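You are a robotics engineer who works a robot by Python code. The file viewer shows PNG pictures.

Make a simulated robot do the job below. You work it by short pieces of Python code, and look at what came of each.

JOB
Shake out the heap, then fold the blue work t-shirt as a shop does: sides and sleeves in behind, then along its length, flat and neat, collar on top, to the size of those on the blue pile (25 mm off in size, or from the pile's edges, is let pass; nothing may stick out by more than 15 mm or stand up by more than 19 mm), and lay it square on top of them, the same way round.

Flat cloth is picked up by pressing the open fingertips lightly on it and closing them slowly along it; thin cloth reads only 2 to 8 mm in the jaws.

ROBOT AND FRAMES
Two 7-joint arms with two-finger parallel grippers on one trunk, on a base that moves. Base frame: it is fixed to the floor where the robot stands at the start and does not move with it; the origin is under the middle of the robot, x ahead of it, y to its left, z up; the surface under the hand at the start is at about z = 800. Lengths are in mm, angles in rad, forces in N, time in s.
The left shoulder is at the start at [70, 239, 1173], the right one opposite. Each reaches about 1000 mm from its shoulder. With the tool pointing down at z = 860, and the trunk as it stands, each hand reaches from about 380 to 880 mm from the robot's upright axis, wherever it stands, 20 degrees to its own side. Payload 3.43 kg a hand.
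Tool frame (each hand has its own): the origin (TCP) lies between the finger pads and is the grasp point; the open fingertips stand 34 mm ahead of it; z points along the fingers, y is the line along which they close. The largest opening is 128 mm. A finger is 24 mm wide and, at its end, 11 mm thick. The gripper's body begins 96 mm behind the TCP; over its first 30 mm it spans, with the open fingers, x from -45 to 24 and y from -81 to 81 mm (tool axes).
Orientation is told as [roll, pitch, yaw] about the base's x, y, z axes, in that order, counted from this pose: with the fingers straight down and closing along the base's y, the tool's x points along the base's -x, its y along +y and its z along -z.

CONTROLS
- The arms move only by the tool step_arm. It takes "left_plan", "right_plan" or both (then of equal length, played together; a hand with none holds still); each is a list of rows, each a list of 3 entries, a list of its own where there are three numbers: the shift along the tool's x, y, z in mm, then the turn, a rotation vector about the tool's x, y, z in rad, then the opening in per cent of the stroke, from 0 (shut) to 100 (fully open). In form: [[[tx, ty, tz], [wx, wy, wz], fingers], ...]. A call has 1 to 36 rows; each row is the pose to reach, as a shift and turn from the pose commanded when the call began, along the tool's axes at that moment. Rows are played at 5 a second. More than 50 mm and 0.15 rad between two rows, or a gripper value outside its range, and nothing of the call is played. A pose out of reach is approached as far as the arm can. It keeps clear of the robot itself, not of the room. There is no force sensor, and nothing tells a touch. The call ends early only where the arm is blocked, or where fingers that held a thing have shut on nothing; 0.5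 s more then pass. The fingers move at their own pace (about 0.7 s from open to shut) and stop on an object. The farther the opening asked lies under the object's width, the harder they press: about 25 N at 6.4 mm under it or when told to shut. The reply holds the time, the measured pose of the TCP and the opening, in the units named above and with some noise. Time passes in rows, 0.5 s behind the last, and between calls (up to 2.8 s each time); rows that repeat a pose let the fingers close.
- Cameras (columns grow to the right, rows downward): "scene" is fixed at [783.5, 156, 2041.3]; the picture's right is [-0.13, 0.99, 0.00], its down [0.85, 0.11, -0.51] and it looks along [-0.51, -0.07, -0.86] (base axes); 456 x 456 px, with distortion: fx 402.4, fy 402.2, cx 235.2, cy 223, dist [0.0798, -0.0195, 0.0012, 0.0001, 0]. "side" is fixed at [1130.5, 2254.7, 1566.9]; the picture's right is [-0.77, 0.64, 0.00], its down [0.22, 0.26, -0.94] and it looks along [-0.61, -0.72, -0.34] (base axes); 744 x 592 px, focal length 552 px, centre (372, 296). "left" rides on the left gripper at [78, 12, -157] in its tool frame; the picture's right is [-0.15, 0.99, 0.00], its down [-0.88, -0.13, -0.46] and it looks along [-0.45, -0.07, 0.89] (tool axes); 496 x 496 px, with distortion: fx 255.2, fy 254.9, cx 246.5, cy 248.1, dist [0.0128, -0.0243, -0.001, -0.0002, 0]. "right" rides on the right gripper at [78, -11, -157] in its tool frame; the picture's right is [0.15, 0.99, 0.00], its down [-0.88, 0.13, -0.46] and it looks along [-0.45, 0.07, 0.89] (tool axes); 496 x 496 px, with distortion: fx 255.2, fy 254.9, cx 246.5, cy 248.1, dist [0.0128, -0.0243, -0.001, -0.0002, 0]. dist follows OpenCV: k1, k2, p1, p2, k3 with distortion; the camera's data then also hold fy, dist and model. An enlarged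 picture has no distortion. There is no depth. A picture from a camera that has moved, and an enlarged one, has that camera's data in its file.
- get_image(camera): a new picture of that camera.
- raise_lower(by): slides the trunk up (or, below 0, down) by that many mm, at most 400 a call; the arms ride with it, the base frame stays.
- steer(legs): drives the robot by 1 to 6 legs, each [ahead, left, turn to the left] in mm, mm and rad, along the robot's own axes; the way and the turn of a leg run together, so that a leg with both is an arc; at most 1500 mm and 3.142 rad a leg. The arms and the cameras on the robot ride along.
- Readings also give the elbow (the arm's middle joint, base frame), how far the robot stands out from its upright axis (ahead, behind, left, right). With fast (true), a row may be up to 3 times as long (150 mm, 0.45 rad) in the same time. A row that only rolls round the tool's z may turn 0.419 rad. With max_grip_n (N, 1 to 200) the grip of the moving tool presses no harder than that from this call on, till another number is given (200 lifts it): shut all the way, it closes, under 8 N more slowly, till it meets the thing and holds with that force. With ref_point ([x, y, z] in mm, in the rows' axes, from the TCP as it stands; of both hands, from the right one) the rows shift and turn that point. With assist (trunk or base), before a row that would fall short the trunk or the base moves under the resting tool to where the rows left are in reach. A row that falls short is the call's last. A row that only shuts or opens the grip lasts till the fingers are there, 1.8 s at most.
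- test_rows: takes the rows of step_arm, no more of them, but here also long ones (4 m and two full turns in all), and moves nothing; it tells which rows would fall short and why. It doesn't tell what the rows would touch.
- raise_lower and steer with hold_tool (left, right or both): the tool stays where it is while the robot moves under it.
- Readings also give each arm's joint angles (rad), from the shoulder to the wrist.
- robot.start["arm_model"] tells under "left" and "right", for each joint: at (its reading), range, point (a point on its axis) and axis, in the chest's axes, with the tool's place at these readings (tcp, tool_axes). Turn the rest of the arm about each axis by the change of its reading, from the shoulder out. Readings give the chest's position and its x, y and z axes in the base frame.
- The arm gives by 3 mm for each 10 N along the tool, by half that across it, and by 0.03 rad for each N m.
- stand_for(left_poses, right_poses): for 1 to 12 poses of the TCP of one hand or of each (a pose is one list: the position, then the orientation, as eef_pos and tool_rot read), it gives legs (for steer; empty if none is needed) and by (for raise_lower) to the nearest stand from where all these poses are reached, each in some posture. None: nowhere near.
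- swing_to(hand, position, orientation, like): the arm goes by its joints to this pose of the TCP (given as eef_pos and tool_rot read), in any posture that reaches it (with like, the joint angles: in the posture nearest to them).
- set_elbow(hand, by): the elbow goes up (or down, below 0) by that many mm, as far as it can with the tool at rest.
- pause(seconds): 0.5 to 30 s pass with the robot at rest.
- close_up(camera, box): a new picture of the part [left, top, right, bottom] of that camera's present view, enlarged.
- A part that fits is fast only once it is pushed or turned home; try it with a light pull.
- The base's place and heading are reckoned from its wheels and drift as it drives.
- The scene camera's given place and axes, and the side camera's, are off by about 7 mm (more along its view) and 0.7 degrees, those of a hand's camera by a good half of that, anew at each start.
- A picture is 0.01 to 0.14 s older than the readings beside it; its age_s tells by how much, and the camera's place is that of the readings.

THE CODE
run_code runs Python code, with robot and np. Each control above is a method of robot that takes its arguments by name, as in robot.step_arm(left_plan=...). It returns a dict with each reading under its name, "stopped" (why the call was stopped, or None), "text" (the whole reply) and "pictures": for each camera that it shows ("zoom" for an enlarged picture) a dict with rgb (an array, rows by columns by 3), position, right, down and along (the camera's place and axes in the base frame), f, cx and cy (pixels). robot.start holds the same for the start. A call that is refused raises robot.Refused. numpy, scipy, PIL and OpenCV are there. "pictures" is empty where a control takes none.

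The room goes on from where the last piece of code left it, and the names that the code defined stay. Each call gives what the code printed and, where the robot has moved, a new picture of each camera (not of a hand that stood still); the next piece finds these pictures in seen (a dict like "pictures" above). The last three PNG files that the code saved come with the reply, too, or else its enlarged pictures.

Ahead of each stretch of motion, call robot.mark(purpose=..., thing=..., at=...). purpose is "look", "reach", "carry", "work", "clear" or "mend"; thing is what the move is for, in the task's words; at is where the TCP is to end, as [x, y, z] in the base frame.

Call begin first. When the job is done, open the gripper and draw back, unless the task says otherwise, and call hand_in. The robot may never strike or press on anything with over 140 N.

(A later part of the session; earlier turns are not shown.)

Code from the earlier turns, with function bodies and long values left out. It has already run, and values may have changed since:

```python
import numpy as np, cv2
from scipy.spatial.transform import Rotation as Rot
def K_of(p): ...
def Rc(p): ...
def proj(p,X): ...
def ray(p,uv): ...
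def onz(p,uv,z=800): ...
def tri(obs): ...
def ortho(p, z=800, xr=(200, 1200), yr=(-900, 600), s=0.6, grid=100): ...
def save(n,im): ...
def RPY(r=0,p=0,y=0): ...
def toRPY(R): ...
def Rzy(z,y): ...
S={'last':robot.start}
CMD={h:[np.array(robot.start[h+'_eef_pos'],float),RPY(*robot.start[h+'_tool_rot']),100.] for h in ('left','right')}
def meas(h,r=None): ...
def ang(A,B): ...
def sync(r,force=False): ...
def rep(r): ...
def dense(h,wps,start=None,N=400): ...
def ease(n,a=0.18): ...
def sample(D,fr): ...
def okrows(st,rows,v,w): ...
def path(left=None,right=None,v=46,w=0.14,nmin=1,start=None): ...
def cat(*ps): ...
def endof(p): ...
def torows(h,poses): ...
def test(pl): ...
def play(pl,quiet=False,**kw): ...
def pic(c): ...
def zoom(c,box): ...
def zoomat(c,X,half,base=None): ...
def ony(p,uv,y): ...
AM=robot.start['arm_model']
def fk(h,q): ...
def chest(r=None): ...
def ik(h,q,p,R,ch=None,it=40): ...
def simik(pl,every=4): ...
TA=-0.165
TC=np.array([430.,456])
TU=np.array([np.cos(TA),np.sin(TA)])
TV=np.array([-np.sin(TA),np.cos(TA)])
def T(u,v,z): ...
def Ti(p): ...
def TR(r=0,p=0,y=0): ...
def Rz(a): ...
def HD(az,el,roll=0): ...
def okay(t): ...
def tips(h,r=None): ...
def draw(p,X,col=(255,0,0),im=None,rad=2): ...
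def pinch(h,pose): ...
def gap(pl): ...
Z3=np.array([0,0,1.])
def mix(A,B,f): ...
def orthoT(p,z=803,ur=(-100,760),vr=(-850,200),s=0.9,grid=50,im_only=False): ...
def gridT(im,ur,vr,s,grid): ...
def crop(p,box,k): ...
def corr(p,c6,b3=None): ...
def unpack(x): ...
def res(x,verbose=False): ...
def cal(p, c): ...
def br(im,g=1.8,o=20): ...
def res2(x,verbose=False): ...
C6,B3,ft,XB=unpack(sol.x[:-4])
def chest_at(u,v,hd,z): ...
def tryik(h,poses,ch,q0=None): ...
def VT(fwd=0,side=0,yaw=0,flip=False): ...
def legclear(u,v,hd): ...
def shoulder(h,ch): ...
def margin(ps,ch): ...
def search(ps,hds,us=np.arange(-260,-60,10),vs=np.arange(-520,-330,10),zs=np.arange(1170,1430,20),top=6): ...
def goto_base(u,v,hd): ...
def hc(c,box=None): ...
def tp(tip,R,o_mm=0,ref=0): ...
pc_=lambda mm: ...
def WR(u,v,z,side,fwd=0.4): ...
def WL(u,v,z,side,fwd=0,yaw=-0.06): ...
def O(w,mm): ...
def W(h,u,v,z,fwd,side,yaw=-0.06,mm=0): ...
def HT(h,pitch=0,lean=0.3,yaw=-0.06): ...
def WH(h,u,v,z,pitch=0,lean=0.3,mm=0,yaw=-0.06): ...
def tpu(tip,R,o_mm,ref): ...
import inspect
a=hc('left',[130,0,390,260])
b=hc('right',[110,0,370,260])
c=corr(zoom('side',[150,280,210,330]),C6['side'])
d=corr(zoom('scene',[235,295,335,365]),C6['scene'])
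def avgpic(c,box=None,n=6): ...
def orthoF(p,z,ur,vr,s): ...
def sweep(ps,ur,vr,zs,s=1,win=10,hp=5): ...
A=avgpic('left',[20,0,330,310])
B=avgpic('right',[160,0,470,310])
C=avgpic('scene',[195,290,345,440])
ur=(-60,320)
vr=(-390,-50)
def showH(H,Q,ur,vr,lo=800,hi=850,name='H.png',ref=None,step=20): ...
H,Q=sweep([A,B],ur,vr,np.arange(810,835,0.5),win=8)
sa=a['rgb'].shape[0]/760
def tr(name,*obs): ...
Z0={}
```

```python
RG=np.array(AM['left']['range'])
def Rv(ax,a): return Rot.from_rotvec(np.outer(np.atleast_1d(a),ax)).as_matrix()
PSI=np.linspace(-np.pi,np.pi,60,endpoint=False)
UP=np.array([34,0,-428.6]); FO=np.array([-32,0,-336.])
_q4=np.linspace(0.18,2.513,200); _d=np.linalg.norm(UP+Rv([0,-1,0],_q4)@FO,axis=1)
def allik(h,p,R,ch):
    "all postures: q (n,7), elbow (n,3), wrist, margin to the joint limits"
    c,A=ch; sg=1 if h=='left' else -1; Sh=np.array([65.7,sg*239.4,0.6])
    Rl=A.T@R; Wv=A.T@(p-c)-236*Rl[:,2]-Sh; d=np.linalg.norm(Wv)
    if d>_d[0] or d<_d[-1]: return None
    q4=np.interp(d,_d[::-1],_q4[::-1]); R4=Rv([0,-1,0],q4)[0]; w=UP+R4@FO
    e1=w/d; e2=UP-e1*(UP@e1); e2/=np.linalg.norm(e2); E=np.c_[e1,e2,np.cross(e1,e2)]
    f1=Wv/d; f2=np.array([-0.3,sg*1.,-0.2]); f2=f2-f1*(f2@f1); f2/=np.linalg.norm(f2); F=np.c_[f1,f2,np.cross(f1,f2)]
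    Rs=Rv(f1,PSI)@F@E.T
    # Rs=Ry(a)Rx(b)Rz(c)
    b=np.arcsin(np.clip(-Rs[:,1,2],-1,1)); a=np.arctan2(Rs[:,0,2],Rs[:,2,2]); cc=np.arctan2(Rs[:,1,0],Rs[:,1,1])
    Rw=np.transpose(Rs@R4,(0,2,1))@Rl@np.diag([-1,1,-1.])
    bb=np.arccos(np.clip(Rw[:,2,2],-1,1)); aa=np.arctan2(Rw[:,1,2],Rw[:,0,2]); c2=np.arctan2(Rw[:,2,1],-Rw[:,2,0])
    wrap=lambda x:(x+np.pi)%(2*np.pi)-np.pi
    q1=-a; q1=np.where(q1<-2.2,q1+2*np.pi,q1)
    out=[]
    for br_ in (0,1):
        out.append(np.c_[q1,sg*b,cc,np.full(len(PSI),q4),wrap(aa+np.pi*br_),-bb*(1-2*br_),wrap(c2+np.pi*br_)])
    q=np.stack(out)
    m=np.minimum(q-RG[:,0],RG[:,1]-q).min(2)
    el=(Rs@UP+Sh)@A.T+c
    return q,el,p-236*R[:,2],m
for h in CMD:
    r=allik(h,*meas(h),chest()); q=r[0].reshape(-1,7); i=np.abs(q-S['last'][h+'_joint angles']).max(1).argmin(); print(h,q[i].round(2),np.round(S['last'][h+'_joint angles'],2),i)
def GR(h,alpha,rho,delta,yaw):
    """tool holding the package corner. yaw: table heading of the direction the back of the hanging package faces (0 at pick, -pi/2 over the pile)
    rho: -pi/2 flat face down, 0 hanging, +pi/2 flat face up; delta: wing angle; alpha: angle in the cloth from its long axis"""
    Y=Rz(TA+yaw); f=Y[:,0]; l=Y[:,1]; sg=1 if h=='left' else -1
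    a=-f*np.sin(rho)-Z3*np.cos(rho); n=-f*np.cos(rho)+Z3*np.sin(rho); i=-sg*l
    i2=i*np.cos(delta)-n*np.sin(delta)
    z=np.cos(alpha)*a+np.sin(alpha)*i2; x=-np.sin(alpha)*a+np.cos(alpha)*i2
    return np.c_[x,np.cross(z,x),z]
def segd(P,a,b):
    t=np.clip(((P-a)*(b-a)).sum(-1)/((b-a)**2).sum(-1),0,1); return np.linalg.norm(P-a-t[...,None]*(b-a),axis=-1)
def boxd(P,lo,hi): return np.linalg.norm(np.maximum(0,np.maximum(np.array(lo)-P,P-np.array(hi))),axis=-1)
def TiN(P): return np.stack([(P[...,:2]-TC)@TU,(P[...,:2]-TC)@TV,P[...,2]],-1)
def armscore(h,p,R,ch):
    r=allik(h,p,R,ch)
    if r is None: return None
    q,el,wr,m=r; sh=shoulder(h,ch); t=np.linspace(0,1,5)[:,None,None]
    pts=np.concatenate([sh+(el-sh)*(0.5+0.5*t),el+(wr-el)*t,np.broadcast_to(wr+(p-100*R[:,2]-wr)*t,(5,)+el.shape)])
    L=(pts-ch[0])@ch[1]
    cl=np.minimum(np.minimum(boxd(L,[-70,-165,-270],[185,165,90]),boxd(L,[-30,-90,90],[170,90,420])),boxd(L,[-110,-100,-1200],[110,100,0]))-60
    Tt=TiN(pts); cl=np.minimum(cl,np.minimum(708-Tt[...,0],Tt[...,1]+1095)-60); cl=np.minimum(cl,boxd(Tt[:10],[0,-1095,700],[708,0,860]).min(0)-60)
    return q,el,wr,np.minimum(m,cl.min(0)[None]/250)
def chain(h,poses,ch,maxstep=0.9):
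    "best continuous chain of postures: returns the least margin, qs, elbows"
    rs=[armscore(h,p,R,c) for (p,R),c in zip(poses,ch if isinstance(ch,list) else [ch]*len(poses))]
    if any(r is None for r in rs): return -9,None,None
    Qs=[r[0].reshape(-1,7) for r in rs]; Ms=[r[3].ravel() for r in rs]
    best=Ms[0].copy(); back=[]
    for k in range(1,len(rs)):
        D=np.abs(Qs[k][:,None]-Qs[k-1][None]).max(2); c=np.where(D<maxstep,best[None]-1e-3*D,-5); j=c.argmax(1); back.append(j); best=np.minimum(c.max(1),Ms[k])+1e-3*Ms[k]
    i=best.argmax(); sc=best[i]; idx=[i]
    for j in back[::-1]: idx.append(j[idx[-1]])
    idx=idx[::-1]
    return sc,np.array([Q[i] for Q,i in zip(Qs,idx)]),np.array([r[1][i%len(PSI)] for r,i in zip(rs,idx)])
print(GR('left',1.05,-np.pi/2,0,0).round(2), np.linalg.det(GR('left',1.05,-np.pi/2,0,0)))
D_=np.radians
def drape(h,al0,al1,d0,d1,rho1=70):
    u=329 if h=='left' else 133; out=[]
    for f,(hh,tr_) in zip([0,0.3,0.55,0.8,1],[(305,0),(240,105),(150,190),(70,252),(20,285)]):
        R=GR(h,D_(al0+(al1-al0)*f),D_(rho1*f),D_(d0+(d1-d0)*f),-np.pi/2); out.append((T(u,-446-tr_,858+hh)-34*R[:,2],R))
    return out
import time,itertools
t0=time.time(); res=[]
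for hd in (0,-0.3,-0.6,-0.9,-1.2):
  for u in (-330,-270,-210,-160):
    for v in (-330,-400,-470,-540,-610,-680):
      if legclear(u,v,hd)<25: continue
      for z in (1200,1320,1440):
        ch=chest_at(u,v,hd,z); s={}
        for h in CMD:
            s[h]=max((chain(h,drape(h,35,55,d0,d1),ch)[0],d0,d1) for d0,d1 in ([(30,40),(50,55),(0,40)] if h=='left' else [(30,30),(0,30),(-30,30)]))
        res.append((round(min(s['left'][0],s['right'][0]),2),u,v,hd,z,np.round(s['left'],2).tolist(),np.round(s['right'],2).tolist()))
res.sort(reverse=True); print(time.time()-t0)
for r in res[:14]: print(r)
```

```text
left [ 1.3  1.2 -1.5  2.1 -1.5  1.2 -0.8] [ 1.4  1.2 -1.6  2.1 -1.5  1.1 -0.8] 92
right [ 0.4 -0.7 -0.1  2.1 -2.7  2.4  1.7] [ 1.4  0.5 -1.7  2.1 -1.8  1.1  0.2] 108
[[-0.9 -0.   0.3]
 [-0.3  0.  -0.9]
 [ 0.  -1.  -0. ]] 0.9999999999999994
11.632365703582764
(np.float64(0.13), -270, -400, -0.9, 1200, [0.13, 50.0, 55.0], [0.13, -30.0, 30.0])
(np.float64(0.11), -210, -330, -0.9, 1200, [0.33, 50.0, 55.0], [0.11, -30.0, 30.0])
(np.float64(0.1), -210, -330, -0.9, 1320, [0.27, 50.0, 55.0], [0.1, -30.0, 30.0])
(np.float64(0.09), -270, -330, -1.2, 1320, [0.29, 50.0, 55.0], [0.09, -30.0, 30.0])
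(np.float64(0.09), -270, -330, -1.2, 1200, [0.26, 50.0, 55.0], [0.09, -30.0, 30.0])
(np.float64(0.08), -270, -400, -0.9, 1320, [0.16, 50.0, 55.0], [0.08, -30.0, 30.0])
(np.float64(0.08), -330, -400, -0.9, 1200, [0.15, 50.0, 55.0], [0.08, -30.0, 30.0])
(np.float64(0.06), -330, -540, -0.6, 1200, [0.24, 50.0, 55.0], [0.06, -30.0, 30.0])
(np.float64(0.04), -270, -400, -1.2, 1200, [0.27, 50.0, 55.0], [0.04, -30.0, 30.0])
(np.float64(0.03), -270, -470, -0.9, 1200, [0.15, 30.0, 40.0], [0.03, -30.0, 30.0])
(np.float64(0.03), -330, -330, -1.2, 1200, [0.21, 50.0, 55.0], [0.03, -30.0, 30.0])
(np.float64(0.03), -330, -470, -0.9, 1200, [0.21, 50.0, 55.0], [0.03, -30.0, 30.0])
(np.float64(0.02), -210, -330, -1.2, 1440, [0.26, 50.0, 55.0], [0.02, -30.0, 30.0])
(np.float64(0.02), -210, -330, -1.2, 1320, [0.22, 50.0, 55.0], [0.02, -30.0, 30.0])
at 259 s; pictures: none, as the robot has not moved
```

```python
_src=inspect.getsource(allik).replace("q=np.stack(out)","q=np.stack(out)*np.array([1,1,sg,1,sg,1,sg])")
exec(_src)
for h in CMD:
    r=allik(h,*meas(h),chest()); q=r[0].reshape(-1,7); i=np.abs(q-S['last'][h+'_joint angles']).max(1).argmin(); print(h,q[i].round(2),np.round(S['last'][h+'_joint angles'],2),i)
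np.set_printoptions(precision=2,suppress=True,linewidth=160)
for st in [(-270,-400,-0.9,1200),(-210,-330,-0.9,1320),(-270,-330,-1.2,1320),(-330,-540,-0.6,1200)]:
    ch=chest_at(*st); print(st)
    for h,(d0,d1) in (('left',(50,55)),('right',(-30,30))):
        sc,qs,el=chain(h,drape(h,35,55,d0,d1),ch); print(h,round(sc,2)); print(np.c_[qs,TiN(el).round()])
```

```text
left [ 1.3  1.2 -1.5  2.1 -1.5  1.2 -0.8] [ 1.4  1.2 -1.6  2.1 -1.5  1.1 -0.8] 92
right [ 1.4  0.5 -1.7  2.1 -1.8  1.1  0.2] [ 1.4  0.5 -1.7  2.1 -1.8  1.1  0.2] 86
(-270, -400, -0.9, 1200)
left 0.13
[[   0.54    1.48    0.08    1.89    2.22   -1.78    2.37  323.    -74.   1187.  ]
 [   1.29    1.18   -0.8     1.79    2.03   -1.87    2.64  377.   -208.   1171.  ]
 [   1.6     0.98   -1.47    1.57    2.04   -1.7     2.63  388.   -302.   1210.  ]
 [   1.66    0.7    -1.84    1.24    2.15   -1.64    2.58  371.   -421.   1221.  ]
 [   1.63    0.44   -2.13    0.88    2.33   -1.69    2.49  329.   -521.   1208.  ]]
right 0.13
[[   2.62   -0.13   -1.8     2.05   -1.05    0.38    0.64 -214.   -717.   1561.  ]
 [   2.53   -0.05   -2.21    2.28   -0.41   -0.26    0.14 -216.   -777.   1538.  ]
 [   2.17    0.11   -2.37    2.29   -0.43   -0.44    0.14 -206.   -904.   1421.  ]
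 [   1.89    0.27   -2.37    2.17   -0.46   -0.38    0.26 -238.   -976.   1311.  ]
 [   1.75    0.36   -2.32    2.05   -0.37   -0.23    0.35 -263.   -998.   1251.  ]]
(-210, -330, -0.9, 1320)
left 0.27
[[   0.75    1.54   -0.54    2.16    2.09   -1.31    2.38  380.     -0.   1318.  ]
 [   1.48    1.15   -1.4     1.93    1.97   -1.4     2.64  442.   -159.   1307.  ]
 [   1.63    0.81   -1.85    1.58    2.08   -1.3     2.62  442.   -304.   1330.  ]
 [   1.58    0.45   -2.11    1.1     2.31   -1.37    2.51  392.   -444.   1307.  ]
 [   1.33    0.17   -1.83    0.45    2.06   -1.73    2.43  306.   -532.   1209.  ]]
right 0.1
[[   1.62    0.02   -1.39    2.36    1.24   -1.3    -2.17  -72.   -851.   1348.  ]
 [   1.23    0.43   -1.37    2.41    1.     -1.08   -2.13 -234.   -922.   1192.  ]
 [   0.93    0.64   -1.31    2.25    1.     -0.8    -2.18 -353.   -906.   1111.  ]
 [   0.8     0.7    -1.28    2.03    1.17   -0.63   -2.16 -393.   -888.   1084.  ]
 [   0.69    0.66   -1.16    1.86    1.34   -0.71   -2.16 -395.   -865.   1053.  ]]
(-270, -330, -1.2, 1320)
left 0.29
[[   2.49    0.36    1.89    2.06   -2.22   -1.33    0.1   236.   -468.   1623.  ]
 [   2.25    0.21    2.17    1.91   -2.16   -1.24    0.54  204.   -573.   1567.  ]
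 [   1.94    0.08    2.26    1.63   -2.08   -1.33    0.9   179.   -660.   1454.  ]
 [   1.68    0.04    2.27    1.22   -2.09   -1.46    1.33  173.   -687.   1344.  ]
 [   1.46    0.09    2.21    0.78   -2.08   -1.65    1.7   192.   -671.   1255.  ]]
right 0.09
[[   1.58   -0.27   -1.4     2.      1.32   -1.21   -2.55 -186.   -801.   1330.  ]
 [   1.33    0.04   -1.48    2.02    1.2    -0.91   -2.41 -304.   -863.   1223.  ]
 [   1.13    0.2    -1.5     1.87    1.26   -0.7    -2.41 -378.   -858.   1141.  ]
 [   1.03    0.24   -1.52    1.65    1.46   -0.61   -2.41 -400.   -844.   1105.  ]
 [   1.01    0.21   -1.52    1.46    1.65   -0.64   -2.38 -391.   -835.   1094.  ]]
(-330, -540, -0.6, 1200)
left 0.24
[[   2.48    1.26   -2.26    1.53    2.42   -1.67    1.77  179.   -113.   1310.  ]
 [   2.16    0.99   -2.1     1.5     2.35   -1.6     2.01  239.   -223.   1329.  ]
 [   1.91    0.73   -2.05    1.35    2.29   -1.58    2.17  276.   -344.   1300.  ]
 [   1.76    0.44   -2.16    1.04    2.32   -1.64    2.23  275.   -473.   1259.  ]
 [   1.63    0.19   -2.29    0.66    2.4    -1.77    2.19  243.   -573.   1203.  ]]
right 0.06
[[    2.51    -0.25    -1.71     1.86     1.83    -0.65    -2.05  -133.    -799.    1527.  ]
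 [    1.66     0.02    -1.4      2.26     0.97    -1.27    -1.47   -44.    -994.    1244.  ]
 [    0.88     0.12    -1.05     2.39     0.62    -1.56    -1.7   -143.    -986.     939.  ]
 [    0.62     0.29    -0.96     2.35     0.56    -1.36    -1.57  -249.   -1000.     872.  ]
 [    0.48     0.31    -0.83     2.26     0.64    -1.3     -1.49  -295.    -984.     843.  ]]
at 259 s; pictures: none, as the robot has not moved
```

```python
def gp(h,hh,tr_,al,rho,de):
    u=329 if h=='left' else 133; R=GR(h,D_(al),D_(rho),D_(de),-np.pi/2); return (T(u,-446-tr_,858+hh)-34*R[:,2],R)
def pscore(h,pose,ch):
    r=armscore(h,*pose,ch); return -9 if r is None else r[3].max()
t0=time.time(); res=[]
for hd in (-0.6,-0.8,-1.0,-1.2,-1.4):
  for u in (-380,-340,-300,-260,-220,-180):
    for v in (-200,-250,-300,-350,-400,-450,-500):
      if legclear(u,v,hd)<25: continue
      for z in (1150,1230,1310,1390):
        ch=chest_at(u,v,hd,z)
        lf=max((pscore('left',gp('left',20,285,al,rho,de),ch),al,rho,de) for al,rho,de in [(60,70,40),(60,60,30),(70,75,35),(50,60,40)])
        if lf[0]<0.1: continue
        rh=max((pscore('right',gp('right',305,0,al,0,de),ch),al,de) for al in (40,60) for de in (-45,-25,0,25))
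        if rh[0]<0.1: continue
        lh=max((pscore('left',gp('left',305,0,al,0,de),ch),al,de) for al in (40,) for de in (15,30,45))
        res.append((round(min(lf[0],rh[0],lh[0]),2),u,v,hd,z,np.round(lf,2).tolist(),np.round(rh,2).tolist(),np.round(lh,2).tolist()))
res.sort(reverse=True); print(time.time()-t0)
for r in res[:25]: print(r)
```

```text
2.34299635887146
(np.float64(0.21), -260, -300, -1.2, 1230, [0.22, 50.0, 60.0, 40.0], [0.21, 60.0, -45.0], [0.41, 40.0, 45.0])
(np.float64(0.2), -220, -350, -1.0, 1150, [0.28, 50.0, 60.0, 40.0], [0.2, 60.0, -45.0], [0.3, 40.0, 30.0])
(np.float64(0.19), -180, -350, -0.8, 1150, [0.22, 50.0, 60.0, 40.0], [0.19, 40.0, -45.0], [0.52, 40.0, 45.0])
(np.float64(0.19), -260, -350, -1.0, 1230, [0.19, 50.0, 60.0, 40.0], [0.26, 60.0, -45.0], [0.37, 40.0, 30.0])
(np.float64(0.18), -220, -350, -1.0, 1310, [0.32, 50.0, 60.0, 40.0], [0.18, 40.0, -45.0], [0.4, 40.0, 45.0])
(np.float64(0.18), -220, -350, -1.0, 1230, [0.33, 50.0, 60.0, 40.0], [0.18, 40.0, -45.0], [0.36, 40.0, 30.0])
(np.float64(0.18), -260, -300, -1.2, 1150, [0.18, 50.0, 60.0, 40.0], [0.2, 60.0, -45.0], [0.29, 40.0, 45.0])
(np.float64(0.17), -260, -350, -1.2, 1310, [0.36, 50.0, 60.0, 40.0], [0.17, 60.0, -45.0], [0.48, 40.0, 45.0])
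(np.float64(0.17), -260, -350, -1.2, 1230, [0.34, 50.0, 60.0, 40.0], [0.17, 60.0, -45.0], [0.41, 40.0, 45.0])
(np.float64(0.17), -260, -400, -1.0, 1150, [0.26, 50.0, 60.0, 40.0], [0.17, 40.0, -45.0], [0.28, 40.0, 45.0])
(np.float64(0.17), -300, -400, -1.0, 1230, [0.2, 50.0, 60.0, 40.0], [0.17, 60.0, -45.0], [0.39, 40.0, 45.0])
(np.float64(0.16), -220, -300, -1.4, 1390, [0.48, 50.0, 60.0, 40.0], [0.16, 60.0, -45.0], [0.52, 40.0, 15.0])
(np.float64(0.16), -220, -300, -1.4, 1310, [0.46, 50.0, 60.0, 40.0], [0.16, 60.0, -45.0], [0.45, 40.0, 30.0])
(np.float64(0.16), -220, -300, -1.4, 1230, [0.42, 50.0, 60.0, 40.0], [0.16, 60.0, -45.0], [0.38, 40.0, 45.0])
(np.float64(0.16), -260, -350, -1.0, 1150, [0.16, 50.0, 60.0, 40.0], [0.24, 60.0, -45.0], [0.3, 40.0, 45.0])
(np.float64(0.16), -260, -350, -1.2, 1390, [0.24, 50.0, 60.0, 40.0], [0.16, 60.0, -45.0], [0.52, 40.0, 30.0])
(np.float64(0.16), -300, -400, -1.0, 1150, [0.17, 50.0, 60.0, 40.0], [0.16, 60.0, -45.0], [0.27, 40.0, 45.0])
(np.float64(0.15), -220, -300, -1.4, 1150, [0.33, 50.0, 60.0, 40.0], [0.15, 60.0, -45.0], [0.28, 40.0, 45.0])
(np.float64(0.15), -220, -400, -0.8, 1150, [0.25, 50.0, 60.0, 40.0], [0.15, 40.0, -45.0], [0.4, 40.0, 45.0])
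(np.float64(0.15), -260, -350, -1.2, 1150, [0.27, 50.0, 60.0, 40.0], [0.15, 60.0, -45.0], [0.28, 40.0, 45.0])
(np.float64(0.15), -260, -450, -0.8, 1150, [0.22, 50.0, 60.0, 40.0], [0.15, 40.0, -45.0], [0.29, 40.0, 45.0])
(np.float64(0.14), -220, -400, -0.8, 1310, [0.25, 50.0, 60.0, 40.0], [0.14, 40.0, -45.0], [0.53, 40.0, 30.0])
(np.float64(0.14), -220, -400, -0.8, 1230, [0.29, 50.0, 60.0, 40.0], [0.14, 40.0, -45.0], [0.51, 40.0, 45.0])
(np.float64(0.14), -260, -400, -1.0, 1310, [0.34, 50.0, 60.0, 40.0], [0.14, 60.0, -45.0], [0.45, 40.0, 45.0])
(np.float64(0.14), -260, -400, -1.0, 1230, [0.31, 50.0, 60.0, 40.0], [0.14, 60.0, -45.0], [0.39, 40.0, 45.0])
at 259 s; pictures: none, as the robot has not moved
```

```python
PR=[(305,0),(240,105),(150,190),(70,252),(20,285)]
ORI={'left':[(40,0,30),(45,20,30),(50,42,32),(55,60,32),(58,72,30)],'right':[(45,0,-10),(48,20,0),(52,42,12),(56,60,22),(58,72,26)]}
PS={h:[gp(h,*PR[k],*ORI[h][k]) for k in range(5)] for h in CMD}
t0=time.time(); tab={}
for hd in (-0.4,-0.6,-0.8,-1.0,-1.2):
  for u in (-420,-380,-340,-300,-260,-220,-180):
    for v in (-150,-200,-250,-300,-350,-400,-450,-500,-550,-600):
      if legclear(u,v,hd)<25: continue
      for z in (1200,1280,1360,1440):
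        ch=chest_at(u,v,hd,z)
        tab[(u,v,hd,z)]=np.array([[pscore(h,PS[h][k],ch) for k in range(5)] for h in ('left','right')])
print(time.time()-t0)
for nm,sl in (('A01',slice(0,2)),('A02',slice(0,3)),('B14',slice(1,5)),('B24',slice(2,5)),('all',slice(0,5))):
    print(nm)
    for k in sorted(tab,key=lambda k:-tab[k][:,sl].min())[:8]: print('  ',k,tab[k].round(2).tolist())
```

```text
7.337198734283447
A01
   (-300, -150, -1.0, 1360) [[0.67, 0.48, -9.0, -9.0, -9.0], [0.32, 0.43, 0.45, 0.4, 0.32]]
   (-300, -150, -1.0, 1280) [[0.57, 0.4, -9.0, -9.0, -9.0], [0.32, 0.44, 0.47, 0.45, 0.39]]
   (-300, -150, -1.0, 1440) [[0.67, 0.53, -9.0, -9.0, -9.0], [0.31, 0.42, 0.41, 0.33, 0.14]]
   (-300, -150, -1.0, 1200) [[0.47, 0.29, -9.0, -9.0, -9.0], [0.3, 0.44, 0.49, 0.47, 0.44]]
   (-340, -150, -1.0, 1360) [[0.58, 0.34, -9.0, -9.0, -9.0], [0.28, 0.39, 0.4, 0.34, 0.23]]
   (-340, -250, -0.8, 1360) [[0.58, 0.38, -9.0, -9.0, -9.0], [0.28, 0.38, 0.51, 0.51, 0.45]]
   (-340, -150, -1.0, 1440) [[0.66, 0.36, -9.0, -9.0, -9.0], [0.28, 0.37, 0.35, 0.26, -9.0]]
   (-340, -250, -0.8, 1280) [[0.49, 0.3, -9.0, -9.0, -9.0], [0.27, 0.35, 0.53, 0.54, 0.45]]
A02
   (-260, -250, -1.0, 1440) [[0.67, 0.61, 0.35, -9.0, -9.0], [0.22, 0.38, 0.44, 0.41, 0.34]]
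   (-260, -250, -1.0, 1200) [[0.44, 0.41, 0.25, -9.0, -9.0], [0.22, 0.29, 0.43, 0.52, 0.45]]
   (-260, -250, -1.0, 1280) [[0.54, 0.51, 0.32, -9.0, -9.0], [0.21, 0.27, 0.48, 0.5, 0.45]]
   (-260, -250, -1.0, 1360) [[0.64, 0.59, 0.36, -9.0, -9.0], [0.19, 0.3, 0.47, 0.46, 0.42]]
   (-300, -250, -1.0, 1280) [[0.47, 0.45, 0.18, -9.0, -9.0], [0.2, 0.37, 0.44, 0.44, 0.42]]
   (-300, -200, -1.2, 1360) [[0.5, 0.53, 0.23, -9.0, -9.0], [0.17, 0.28, 0.29, 0.24, 0.16]]
   (-300, -200, -1.2, 1280) [[0.4, 0.43, 0.22, -9.0, -9.0], [0.17, 0.28, 0.32, 0.29, 0.24]]
   (-260, -250, -1.2, 1360) [[0.45, 0.57, 0.47, -9.0, -9.0], [0.16, 0.29, 0.33, 0.31, 0.25]]
B14
   (-220, -350, -1.2, 1200) [[0.34, 0.35, 0.39, 0.32, 0.16], [-0.18, 0.2, 0.3, 0.39, 0.39]]
   (-220, -350, -1.2, 1280) [[0.42, 0.36, 0.48, 0.38, 0.14], [-0.24, 0.18, 0.34, 0.37, 0.36]]
   (-180, -350, -1.2, 1360) [[0.31, 0.52, 0.57, 0.51, 0.2], [-0.24, 0.1, 0.34, 0.39, 0.37]]
   (-260, -400, -1.2, 1200) [[0.29, 0.37, 0.33, 0.27, 0.14], [-0.06, 0.09, 0.26, 0.31, 0.32]]
   (-260, -400, -1.2, 1280) [[0.41, 0.4, 0.41, 0.34, 0.13], [-0.24, 0.09, 0.25, 0.29, 0.29]]
   (-180, -350, -1.2, 1200) [[0.34, 0.34, 0.42, 0.38, 0.26], [-0.24, 0.08, 0.19, 0.39, 0.45]]
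   (-180, -350, -1.2, 1280) [[0.34, 0.43, 0.52, 0.45, 0.28], [-0.24, 0.06, 0.24, 0.42, 0.42]]
   (-220, -400, -1.0, 1200) [[0.33, 0.34, 0.4, 0.32, 0.12], [-0.24, 0.04, 0.08, 0.24, 0.4]]
B24
   (-220, -400, -1.2, 1280) [[0.43, 0.37, 0.43, 0.4, 0.27], [-0.24, 0.03, 0.27, 0.34, 0.34]]
   (-180, -400, -1.2, 1360) [[0.31, 0.42, 0.57, 0.53, 0.35], [-0.24, -0.02, 0.27, 0.36, 0.36]]
   (-180, -350, -1.2, 1280) [[0.34, 0.43, 0.52, 0.45, 0.28], [-0.24, 0.06, 0.24, 0.42, 0.42]]
   (-220, -400, -1.2, 1360) [[0.44, 0.39, 0.57, 0.48, 0.23], [-0.24, 0.03, 0.27, 0.31, 0.3]]
   (-220, -400, -1.2, 1200) [[0.29, 0.35, 0.33, 0.33, 0.23], [-0.17, 0.03, 0.22, 0.34, 0.35]]
   (-220, -450, -1.2, 1360) [[0.45, 0.45, 0.53, 0.49, 0.34], [-0.24, -0.15, 0.22, 0.27, 0.28]]
   (-220, -450, -1.2, 1280) [[0.39, 0.39, 0.42, 0.44, 0.34], [-0.24, -0.15, 0.21, 0.27, 0.3]]
   (-180, -350, -1.2, 1360) [[0.31, 0.52, 0.57, 0.51, 0.2], [-0.24, 0.1, 0.34, 0.39, 0.37]]
all
   (-300, -400, -1.2, 1200) [[0.27, 0.39, 0.31, 0.2, -0.03], [-0.02, 0.12, 0.22, 0.26, 0.27]]
   (-260, -400, -1.2, 1200) [[0.29, 0.37, 0.33, 0.27, 0.14], [-0.06, 0.09, 0.26, 0.31, 0.32]]
   (-300, -450, -1.2, 1200) [[0.26, 0.36, 0.35, 0.22, 0.11], [-0.06, -0.04, 0.18, 0.21, 0.23]]
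   (-260, -450, -1.0, 1200) [[0.3, 0.31, 0.33, 0.28, 0.1], [-0.08, -0.02, 0.15, 0.28, 0.31]]
   (-260, -450, -1.2, 1200) [[0.26, 0.35, 0.35, 0.28, 0.19], [-0.09, -0.09, 0.2, 0.23, 0.25]]
   (-340, -450, -1.2, 1200) [[0.23, 0.4, 0.31, 0.14, -0.08], [-0.09, 0.05, 0.15, 0.19, 0.2]]
   (-260, -350, -1.2, 1200) [[0.34, 0.37, 0.3, 0.24, -0.02], [-0.1, 0.2, 0.3, 0.34, 0.34]]
   (-300, -500, -1.0, 1200) [[0.24, 0.3, 0.3, 0.22, 0.07], [-0.06, -0.1, 0.14, 0.17, 0.21]]
at 259 s; pictures: none, as the robot has not moved
```

```python
a1=hc('left',[245,0,315,70]); b1=hc('right',[175,180,245,250]); 
a2=hc('left',[250,175,320,245]); b2=hc('right',[190,0,260,70])
save('a_c.png',np.vstack([np.hstack([br(a1['rgb'],1.5),br(b1['rgb'],1.8)]),np.hstack([br(a2['rgb'],1.5),br(b2['rgb'],1.8)])]))
c1=corr(zoom('side',[168,283,200,308]),C6['side']); save('a_side.png',br(c1['rgb'],1.5))
```

```text
at 259 s; pictures: a_c.png, a_side.png
```

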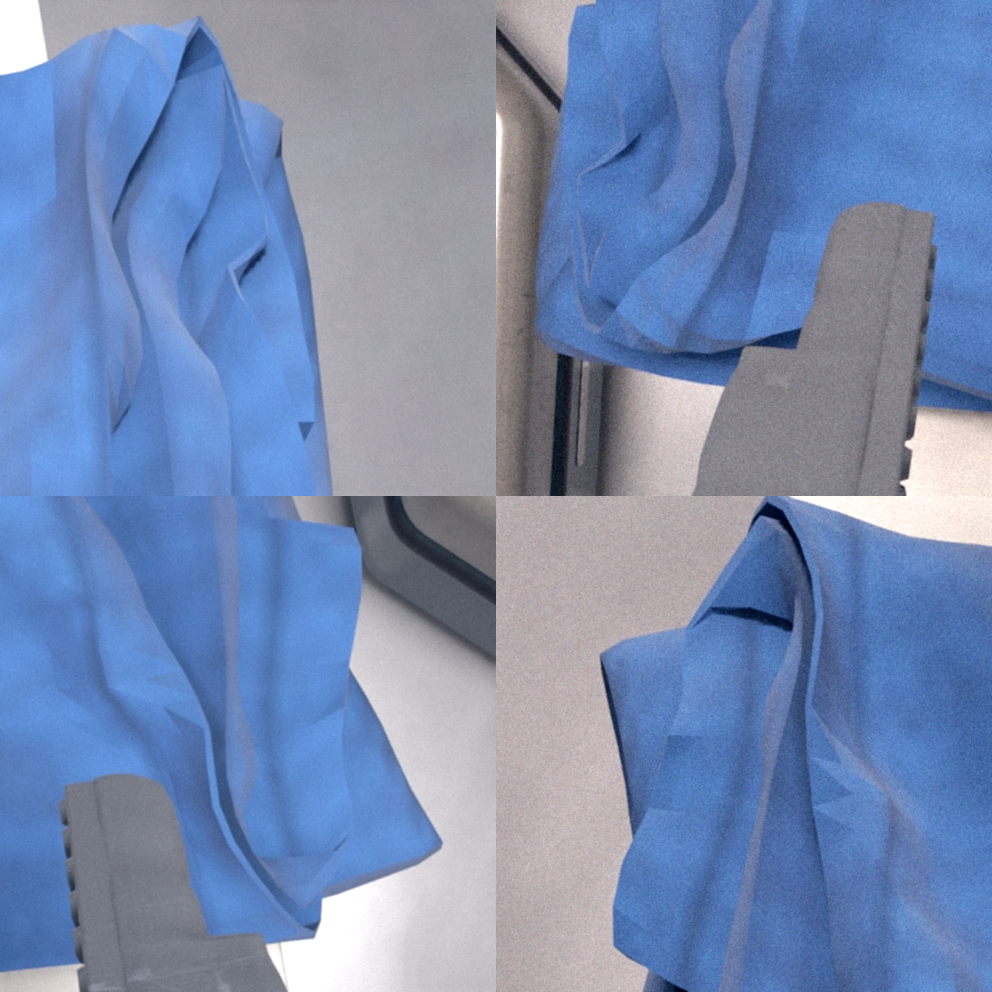

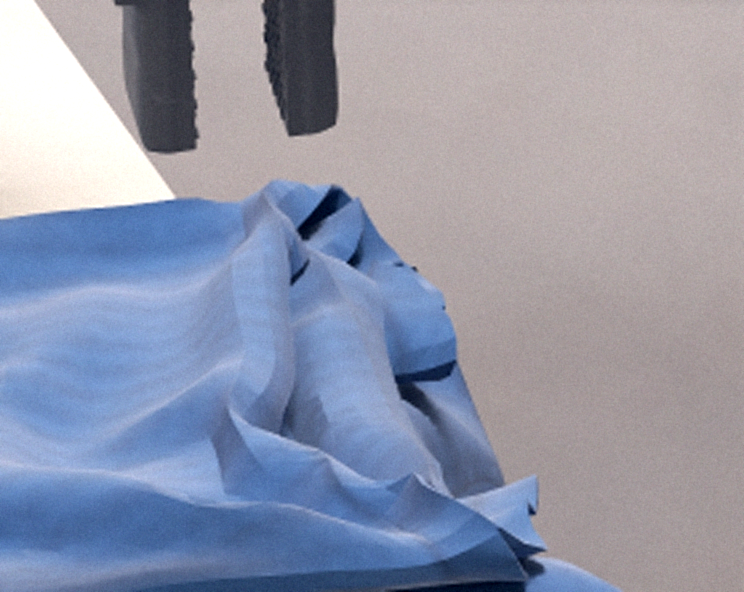

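```python
robot.mark(purpose='work',thing='blue work t-shirt: smooth the hem end',at=WH('left',28,-140,819,0,0.4,20)[0].tolist())
pa=path(left=[WH('left',52,-132,865,0,0.4,20),WH('left',52,-140,819,0,0.4,20)],right=[WH('right',47,-310,865,0,0.4,20),WH('right',47,-305,819,0,0.4,20)],v=30)
pb=path(left=[WH('left',30,-140,819,0,0.4,20)],right=[WH('right',36,-305,819,0,0.4,20)],v=7,start=endof(pa))
pl=cat(pa,pb); t=test(pl)
if okay(t):
    r=play(pl)
    for h in CMD: print(h,Ti(meas(h)[0]).round(1),Ti(CMD[h][0]).round(1))
    d=corr(zoom('scene',[190,280,350,440]),C6['scene']); save('o.png',orthoT(d,818,(-110,330),(-420,-20),2,50))
    c=corr(zoom('side',[100,270,220,365]),C6['side']); save('a_side.png',br(c['rgb'],1.5))
```

```text
n 9 every row is in reach
t 261.7 stopped None
  left [439.8 325.9 849.9] [-0.01, 0.4, 1.35] open 18.3 q [1.18, 1.03, -1.68, 2.06, -1.73, 0.95, -0.65] elb [326.0, 710.0, 1176.0]
  right [412.6 135.9 849.8] [0.0, 0.4, -1.79] open 19.2 q [1.26, 0.43, -1.79, 1.99, -2.04, 0.99, 0.15] elb [328.0, -278.0, 1145.0]
left [  31.  -126.7  849.9] [  30.8 -126.8  850.3]
right [  35.4 -318.6  849.8] [  35.2 -318.2  850.3]
at 262 s; pictures: scene, right, left, side, o.png, a_side.png
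```

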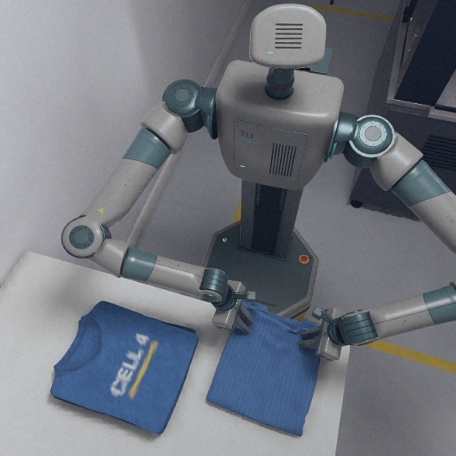

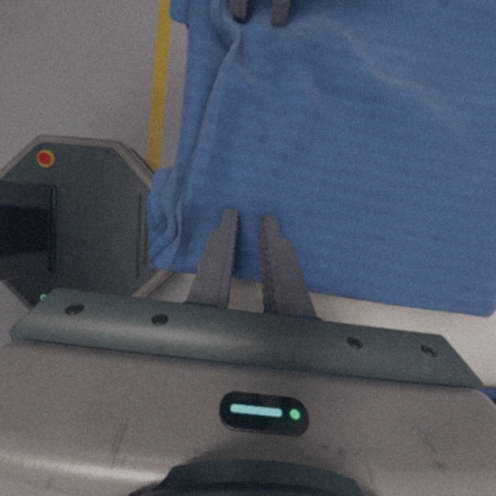

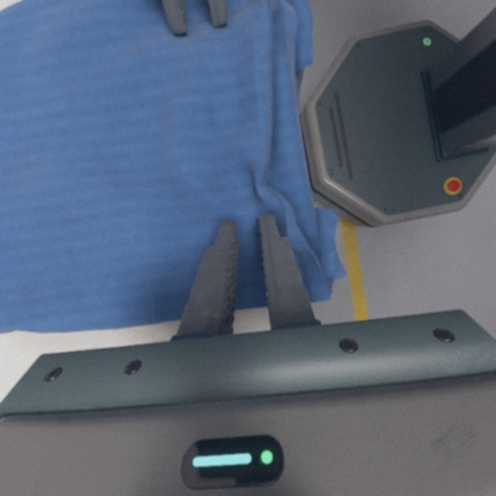

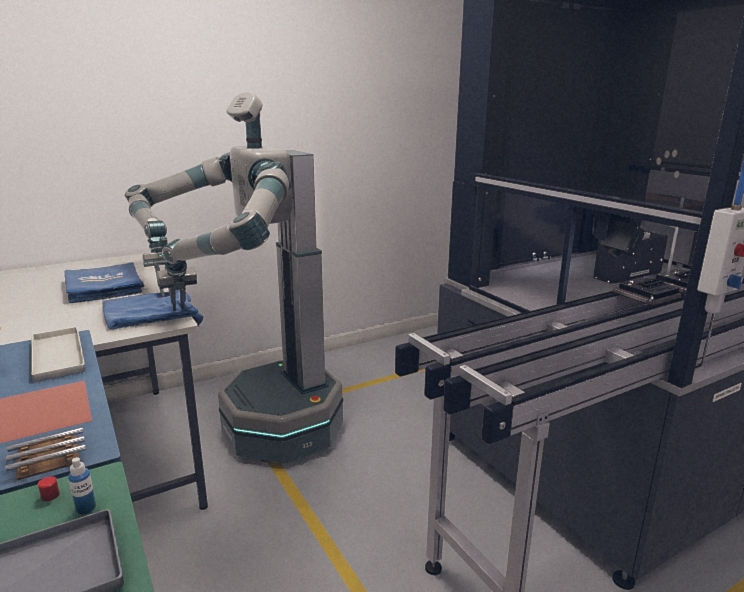

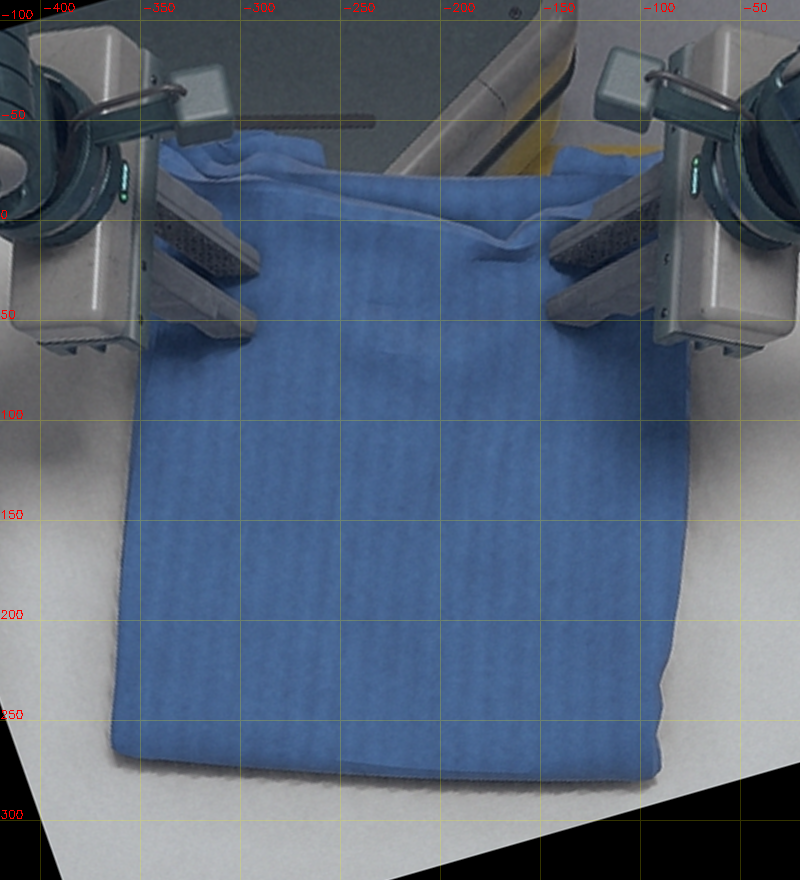

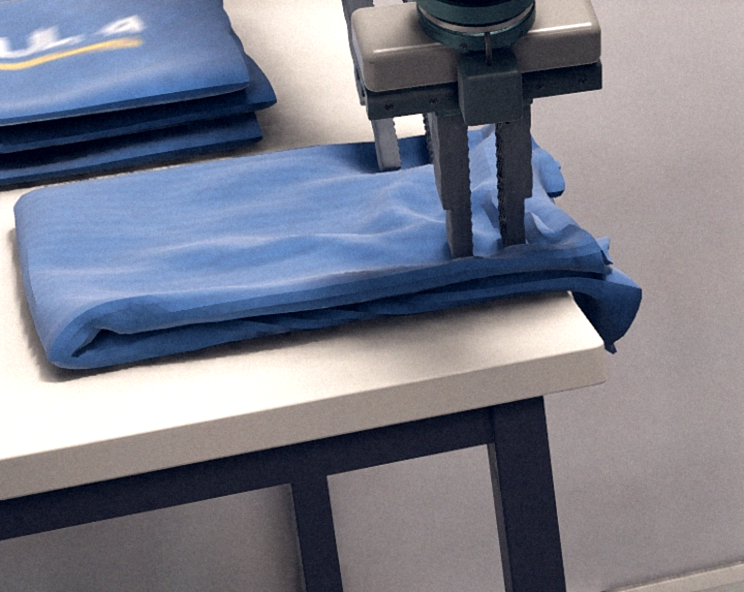

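```python
a2=hc('left',[270,190,390,310]); b2=hc('right',[110,160,230,280])
a1=hc('left',[240,0,360,120]); b1=hc('right',[130,0,250,120])
save('a_c.png',np.vstack([np.hstack([br(a2['rgb'],1.5),br(b2['rgb'],1.8)]),np.hstack([br(a1['rgb'],1.5),br(b1['rgb'],1.8)])]))
c1=corr(zoom('side',[175,295,215,335]),C6['side']); save('a_side.png',br(c1['rgb'],1.5)); print(c1['rgb'].shape)
```

```text
(592, 744, 3)
at 262 s; pictures: a_c.png, a_side.png
```

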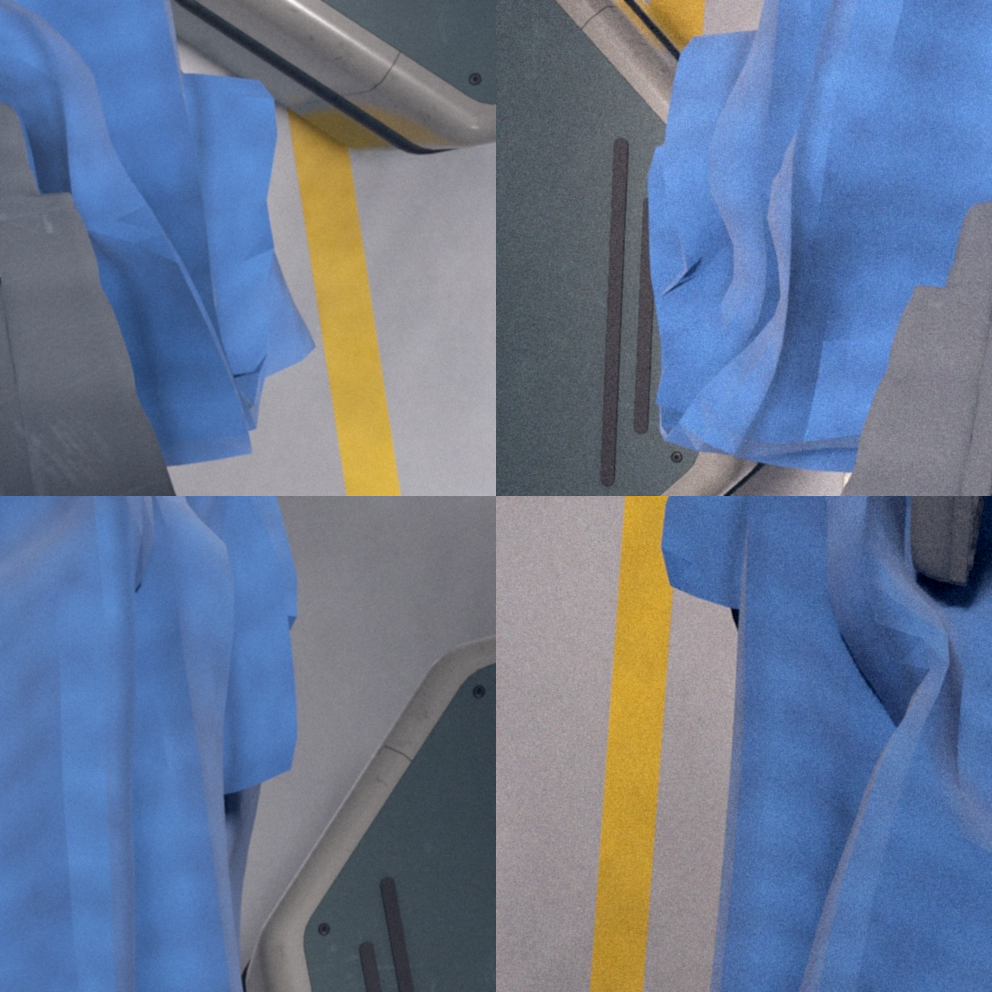

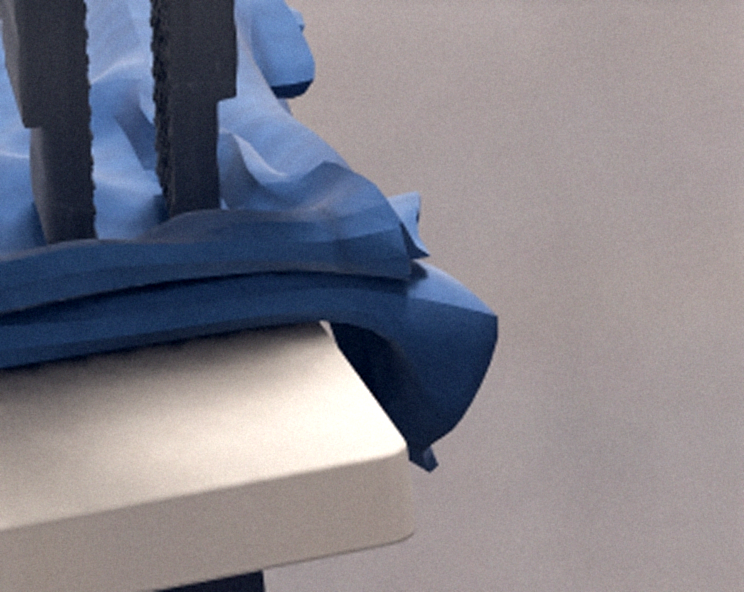

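```python
tr('shL',(a2,np.array([315,346])),(c1,np.array([497,317])))
tr('hemL',(a2,np.array([251,453])),(c1,np.array([412,276])))
tr('flapL',(a2,np.array([272,92])),(c1,np.array([420,197])),(b1,np.array([668-496,582-496])))
def onv(p,uv,v):
    A_=onz(p,np.array([uv],float),0)[0] if np.ndim(onz(p,np.array([uv],float),0))>1 else onz(p,np.array([uv],float),0)
    o=Ti(p['position']); A_=Ti(A_); t=(v-o[1])/(A_[1]-o[1]); return o+t*(A_-o)
for uv,v in [((425,450),-145),((470,400),-115),((380,335),-80),((330,320),-80)]:
    try: print(uv,onv(c1,uv,v).round())
    except Exception as e: print(e)
for uv in [(665-496,438),(682-496,447),(650-496,190),(690-496,38)]:
    print(uv,[Ti(np.ravel(onz(b2,uv,z))).round() for z in (790,805,820)])
```

```text
shL [-47. -85. 784.] [[-2.3, 0.1], [1.3, -1.0]]
hemL [-25. -70. 805.] [[-3.7, -0.0], [2.3, -1.3]]
flapL [ -44. -141.  799.] [[0.9, 5.4], [-0.2, -3.3], [1.6, 7.6]]
(425, 450) [ -38. -145.  727.]
(470, 400) [ -45. -115.  751.]
(380, 335) [-17. -80. 787.]
(330, 320) [ -5. -80. 793.]
(169, 438) [array([ -50., -349.,  790.]), array([ -45., -347.,  805.]), array([ -41., -344.,  820.])]
(186, 447) [array([ -46., -351.,  790.]), array([ -42., -348.,  805.]), array([ -37., -345.,  820.])]
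(154, 190) [array([ -56., -295.,  790.]), array([ -51., -296.,  805.]), array([ -46., -297.,  820.])]
(194, 38) [array([ -50., -262.,  790.]), array([ -45., -265.,  805.]), array([ -41., -267.,  820.])]
at 262 s; pictures: none, as the robot has not moved
```

```python
SK=-0.055
def GW(h,u,v,z,al,rho,de,yaw,mm=0,back=0):
    R=GR(h,D_(al),D_(rho),D_(de),yaw); return (T(u,v,z)-(34+back)*R[:,2],R,pc_(mm))
def pair(cu,cv,z,yaw,oris,sep=199,mm=0,dz=0,dl=0):
    "both tips about a centre; dl: the left tip lies that much farther from the fold than the right"
    out={}
    for h,sg in (('left',1),('right',-1)):
        al,rho,de=oris[h]; l=np.array([-np.sin(yaw),np.cos(yaw)])
        out[h]=GW(h,cu+sg*l[0]*sep/2,cv+sg*l[1]*sep/2,z+sg*dz/2,al,rho,de,yaw,mm)
    return out
def rel(w,frm,to):
    "the pose that stands to chest 'to' as w stands to chest 'frm'"
    M=to[1]@frm[1].T; return (to[0]+M@(w[0]-frm[0]),M@w[1],w[2])
G={'left':GW('left',-14.5,-113,803,58,-93,-3,SK,76),'right':GW('right',-15.5,-312,803,58,-93,-3,SK,76)}
PRE={'left':GW('left',-14.5,-113,803,58,-93,-3,SK,76,80),'right':GW('right',-15.5,-312,803,58,-93,-3,SK,76,80)}
def tipw(u,v,z,R,mm): return (T(u,v,z)-34*R[:,2],R,pc_(mm))
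APP={}
for h,sg,v0 in (('left',1,-140),('right',-1,-305)):
    Ra,Rb=CMD[h][1],G[h][1]; tp_=Ti(PRE[h][0]+34*Rb[:,2])
    APP[h]=[tipw(28,v0+sg*8,862,Ra,20),tipw(-10,v0+sg*50,890,mix(Ra,Rb,0.35),45),tipw(tp_[0]+3,tp_[1]+sg*4,858,mix(Ra,Rb,0.78),72),PRE[h]]
    print(h,ang(Ra,Rb),tp_.round())
c0=chest(); SA=(-270,-245,-1.0,1275); SB=(-195,-372,-1.2,1275); cA=chest_at(*SA); cB=chest_at(*SB)
LIFT=[pair(-10,-212,850,SK,{'left':(58,-75,0),'right':(58,-75,-3)}),pair(10,-200,960,-0.1,{'left':(54,-40,8),'right':(55,-40,-6)}),
      pair(20,-160,1080,-0.25,{'left':(47,-12,18),'right':(50,-12,-10)}),pair(15,-105,1185,-0.45,{'left':(42,0,25),'right':(46,0,-12)})]
DR=[pair(231,-446-tr_,858+hh,-np.pi/2,{h:ORI[h][k] for h in CMD}) for k,(hh,tr_) in enumerate(PR)]
seq={h:APP[h]+[G[h]]+[w[h] for w in LIFT]+[rel(w[h],cA,c0) for w in DR[:3]]+[rel(w[h],cB,c0) for w in DR[2:]] for h in CMD}
for h in CMD: tryik(h,[w[:2] for w in seq[h]],c0)
t=robot.test_rows(**{h+'_plan':torows(h,seq[h]) for h in CMD}); print(t['text'])
```

```text
left 1.693469436982735 [-53. -43. 804.]
right 1.696613917451725 [ -62. -377.  804.]
left [  29. -119.  893.] err0 [1.25, 1.06, -1.65, 2.1, -1.65, 1.01, -0.66] elb [-150.  243. 1196.] wr [  34.  -27. 1111.]
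left [-22. -70. 915.] err0 [1.07, 1.44, -1.68, 2.33, -1.98, 0.46, -1.02] elb [-298.  304. 1229.] wr [-102.   65. 1091.]
left [-68. -12. 868.] err0 [0.75, 1.48, -1.86, 1.98, -2.48, -0.63, -1.31] elb [-332.  306. 1215.] wr [-194.  176.  935.]
left [-70. -13. 805.] err0 [0.62, 1.22, -1.89, 1.58, -2.5, -1.12, -1.57] elb [-279.  274. 1123.] wr [-184.  193.  809.]
left [-31. -83. 804.] err0 [0.65, 1.13, -1.85, 1.65, -2.43, -0.96, -1.62] elb [-252.  257. 1099.] wr [-145.  123.  807.]
left [-20. -83. 855.] err0 [0.84, 1.25, -1.92, 1.86, -2.45, -0.73, -1.26] elb [-260.  281. 1156.] wr [-130.  123.  887.]
left [  7. -72. 973.] err9 [1.84, 1.4, -2.57, 2.14, -2.86, -0.36, -0.02] elb [-280.  303. 1271.] wr [ -80.  125. 1065.]
left [  39.  -38. 1101.] err264 [2.62, 1.4, -2.57, 1.91, -2.86, -1.05, 1.45] elb [-305.  303. 1337.] wr [  15.  195. 1340.]
left [  59.    7. 1210.] err280 [2.81, 1.17, -2.57, 1.71, -2.86, -1.46, 1.62] elb [-289.  272. 1438.] wr [  33.  191. 1502.]
left [  57.   66. 1186.] err295 [2.78, 1.27, -2.57, 1.53, -2.86, -1.65, 1.5] elb [-296.  287. 1400.] wr [  33.  280. 1476.]
left [ 154.    8. 1121.] err238 [2.32, 0.74, -2.57, 1.35, -2.86, -1.48, 1.48] elb [-112.  161. 1477.] wr [ 215.  106. 1412.]
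left [ 232.  -40. 1030.] err157 [1.81, 0.4, -2.57, 0.71, -2.86, -1.76, 1.67] elb [  25.   38. 1343.] wr [ 352.   52. 1255.]
left [  11.   60. 1030.] err315 [2.41, 1.16, -2.57, 1.54, -2.86, -1.64, 1.89] elb [-227.  270. 1395.] wr [ 106.  239. 1345.]
left [ 74.  38. 947.] err248 [1.95, 0.76, -2.57, 1.26, -2.86, -1.56, 1.88] elb [ -62.  168. 1369.] wr [ 233.  139. 1206.]
left [108.  26. 894.] err172 [1.61, 0.57, -2.57, 0.83, -2.86, -1.76, 1.93] elb [  -0.  102. 1260.] wr [ 284.  135. 1080.]
right [  27. -326.  893.] err0 [1.32, 0.45, -1.76, 2.06, -1.98, 1.03, 0.18] elb [  23. -751. 1171.] wr [  22. -418. 1111.]
right [ -24. -373.  915.] err0 [1.18, 0.64, -1.87, 2.48, -2.84, 1.16, 0.26] elb [ -29. -822. 1128.] wr [-120. -499. 1091.]
right [ -80. -406.  868.] err0 [-0.33, 0.62, -0.63, 2.34, -2.86, 0.41, -1.43] elb [-452. -831.  925.] wr [-225. -579.  935.]
right [ -81. -405.  805.] err0 [-0.19, 0.69, -0.86, 1.95, -2.86, -0.26, -1.65] elb [-407. -850.  931.] wr [-218. -598.  809.]
right [ -35. -340.  804.] err0 [-0.07, 0.54, -0.91, 1.88, -2.86, -0.15, -1.65] elb [-367. -795.  893.] wr [-171. -532.  807.]
right [ -34. -339.  856.] err0 [-0.04, 0.58, -0.86, 2.14, -2.85, 0.26, -1.33] elb [-356. -810.  902.] wr [-163. -532.  899.]
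right [ -13. -326.  977.] err0 [0.52, 0.61, -1.04, 2.46, -2.63, 1.03, -0.47] elb [-164. -816.  964.] wr [-103. -510. 1094.]
right [ -11. -281. 1102.] err0 [0.88, 0.31, -0.85, 2.43, -2.11, 1.55, 0.07] elb [ -28. -700. 1027.] wr [ -56. -454. 1257.]
right [ -34. -218. 1209.] err0 [1.14, 0.01, -0.79, 2.33, -1.99, 1.8, 0.56] elb [  35. -574. 1116.] wr [ -75. -383. 1373.]
right [ -58. -146. 1184.] err0 [1.15, -0.15, -0.99, 2.27, -2.23, 1.84, 0.77] elb [  26. -501. 1121.] wr [-120. -301. 1352.]
right [  33. -205. 1117.] err0 [0.85, 0.08, -0.8, 2.21, -2.22, 1.61, 0.67] elb [ -26. -604. 1010.] wr [ -14. -383. 1265.]
right [ 106. -253. 1024.] err0 [0.63, 0.18, -0.64, 2.01, -2.13, 1.4, 0.65] elb [ -92. -653.  947.] wr [  68. -443. 1158.]
right [ -71. -173. 1025.] err0 [0.52, 0.05, -0.87, 2.27, -2.28, 1.5, 0.81] elb [-133. -591.  913.] wr [ -71. -367. 1159.]
right [ -12. -195.  944.] err0 [0.41, 0.11, -0.75, 2.05, -2.16, 1.37, 0.8] elb [-172. -622.  891.] wr [  -3. -392. 1074.]
right [  20. -208.  893.] err0 [0.38, 0.12, -0.69, 1.85, -2.02, 1.32, 0.75] elb [-180. -627.  888.] wr [  44. -408. 1015.]
left hand would fall short: row 4, 5, 6 (row 4: joint 7 at its end (1 is at the shoulder); short by 29.0 mm and 0.175 rad; another posture of the arm reaches the last pose; with assist the robot looks for a place from which the rows are in reach)
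at 262 s; pictures: scene, side
```

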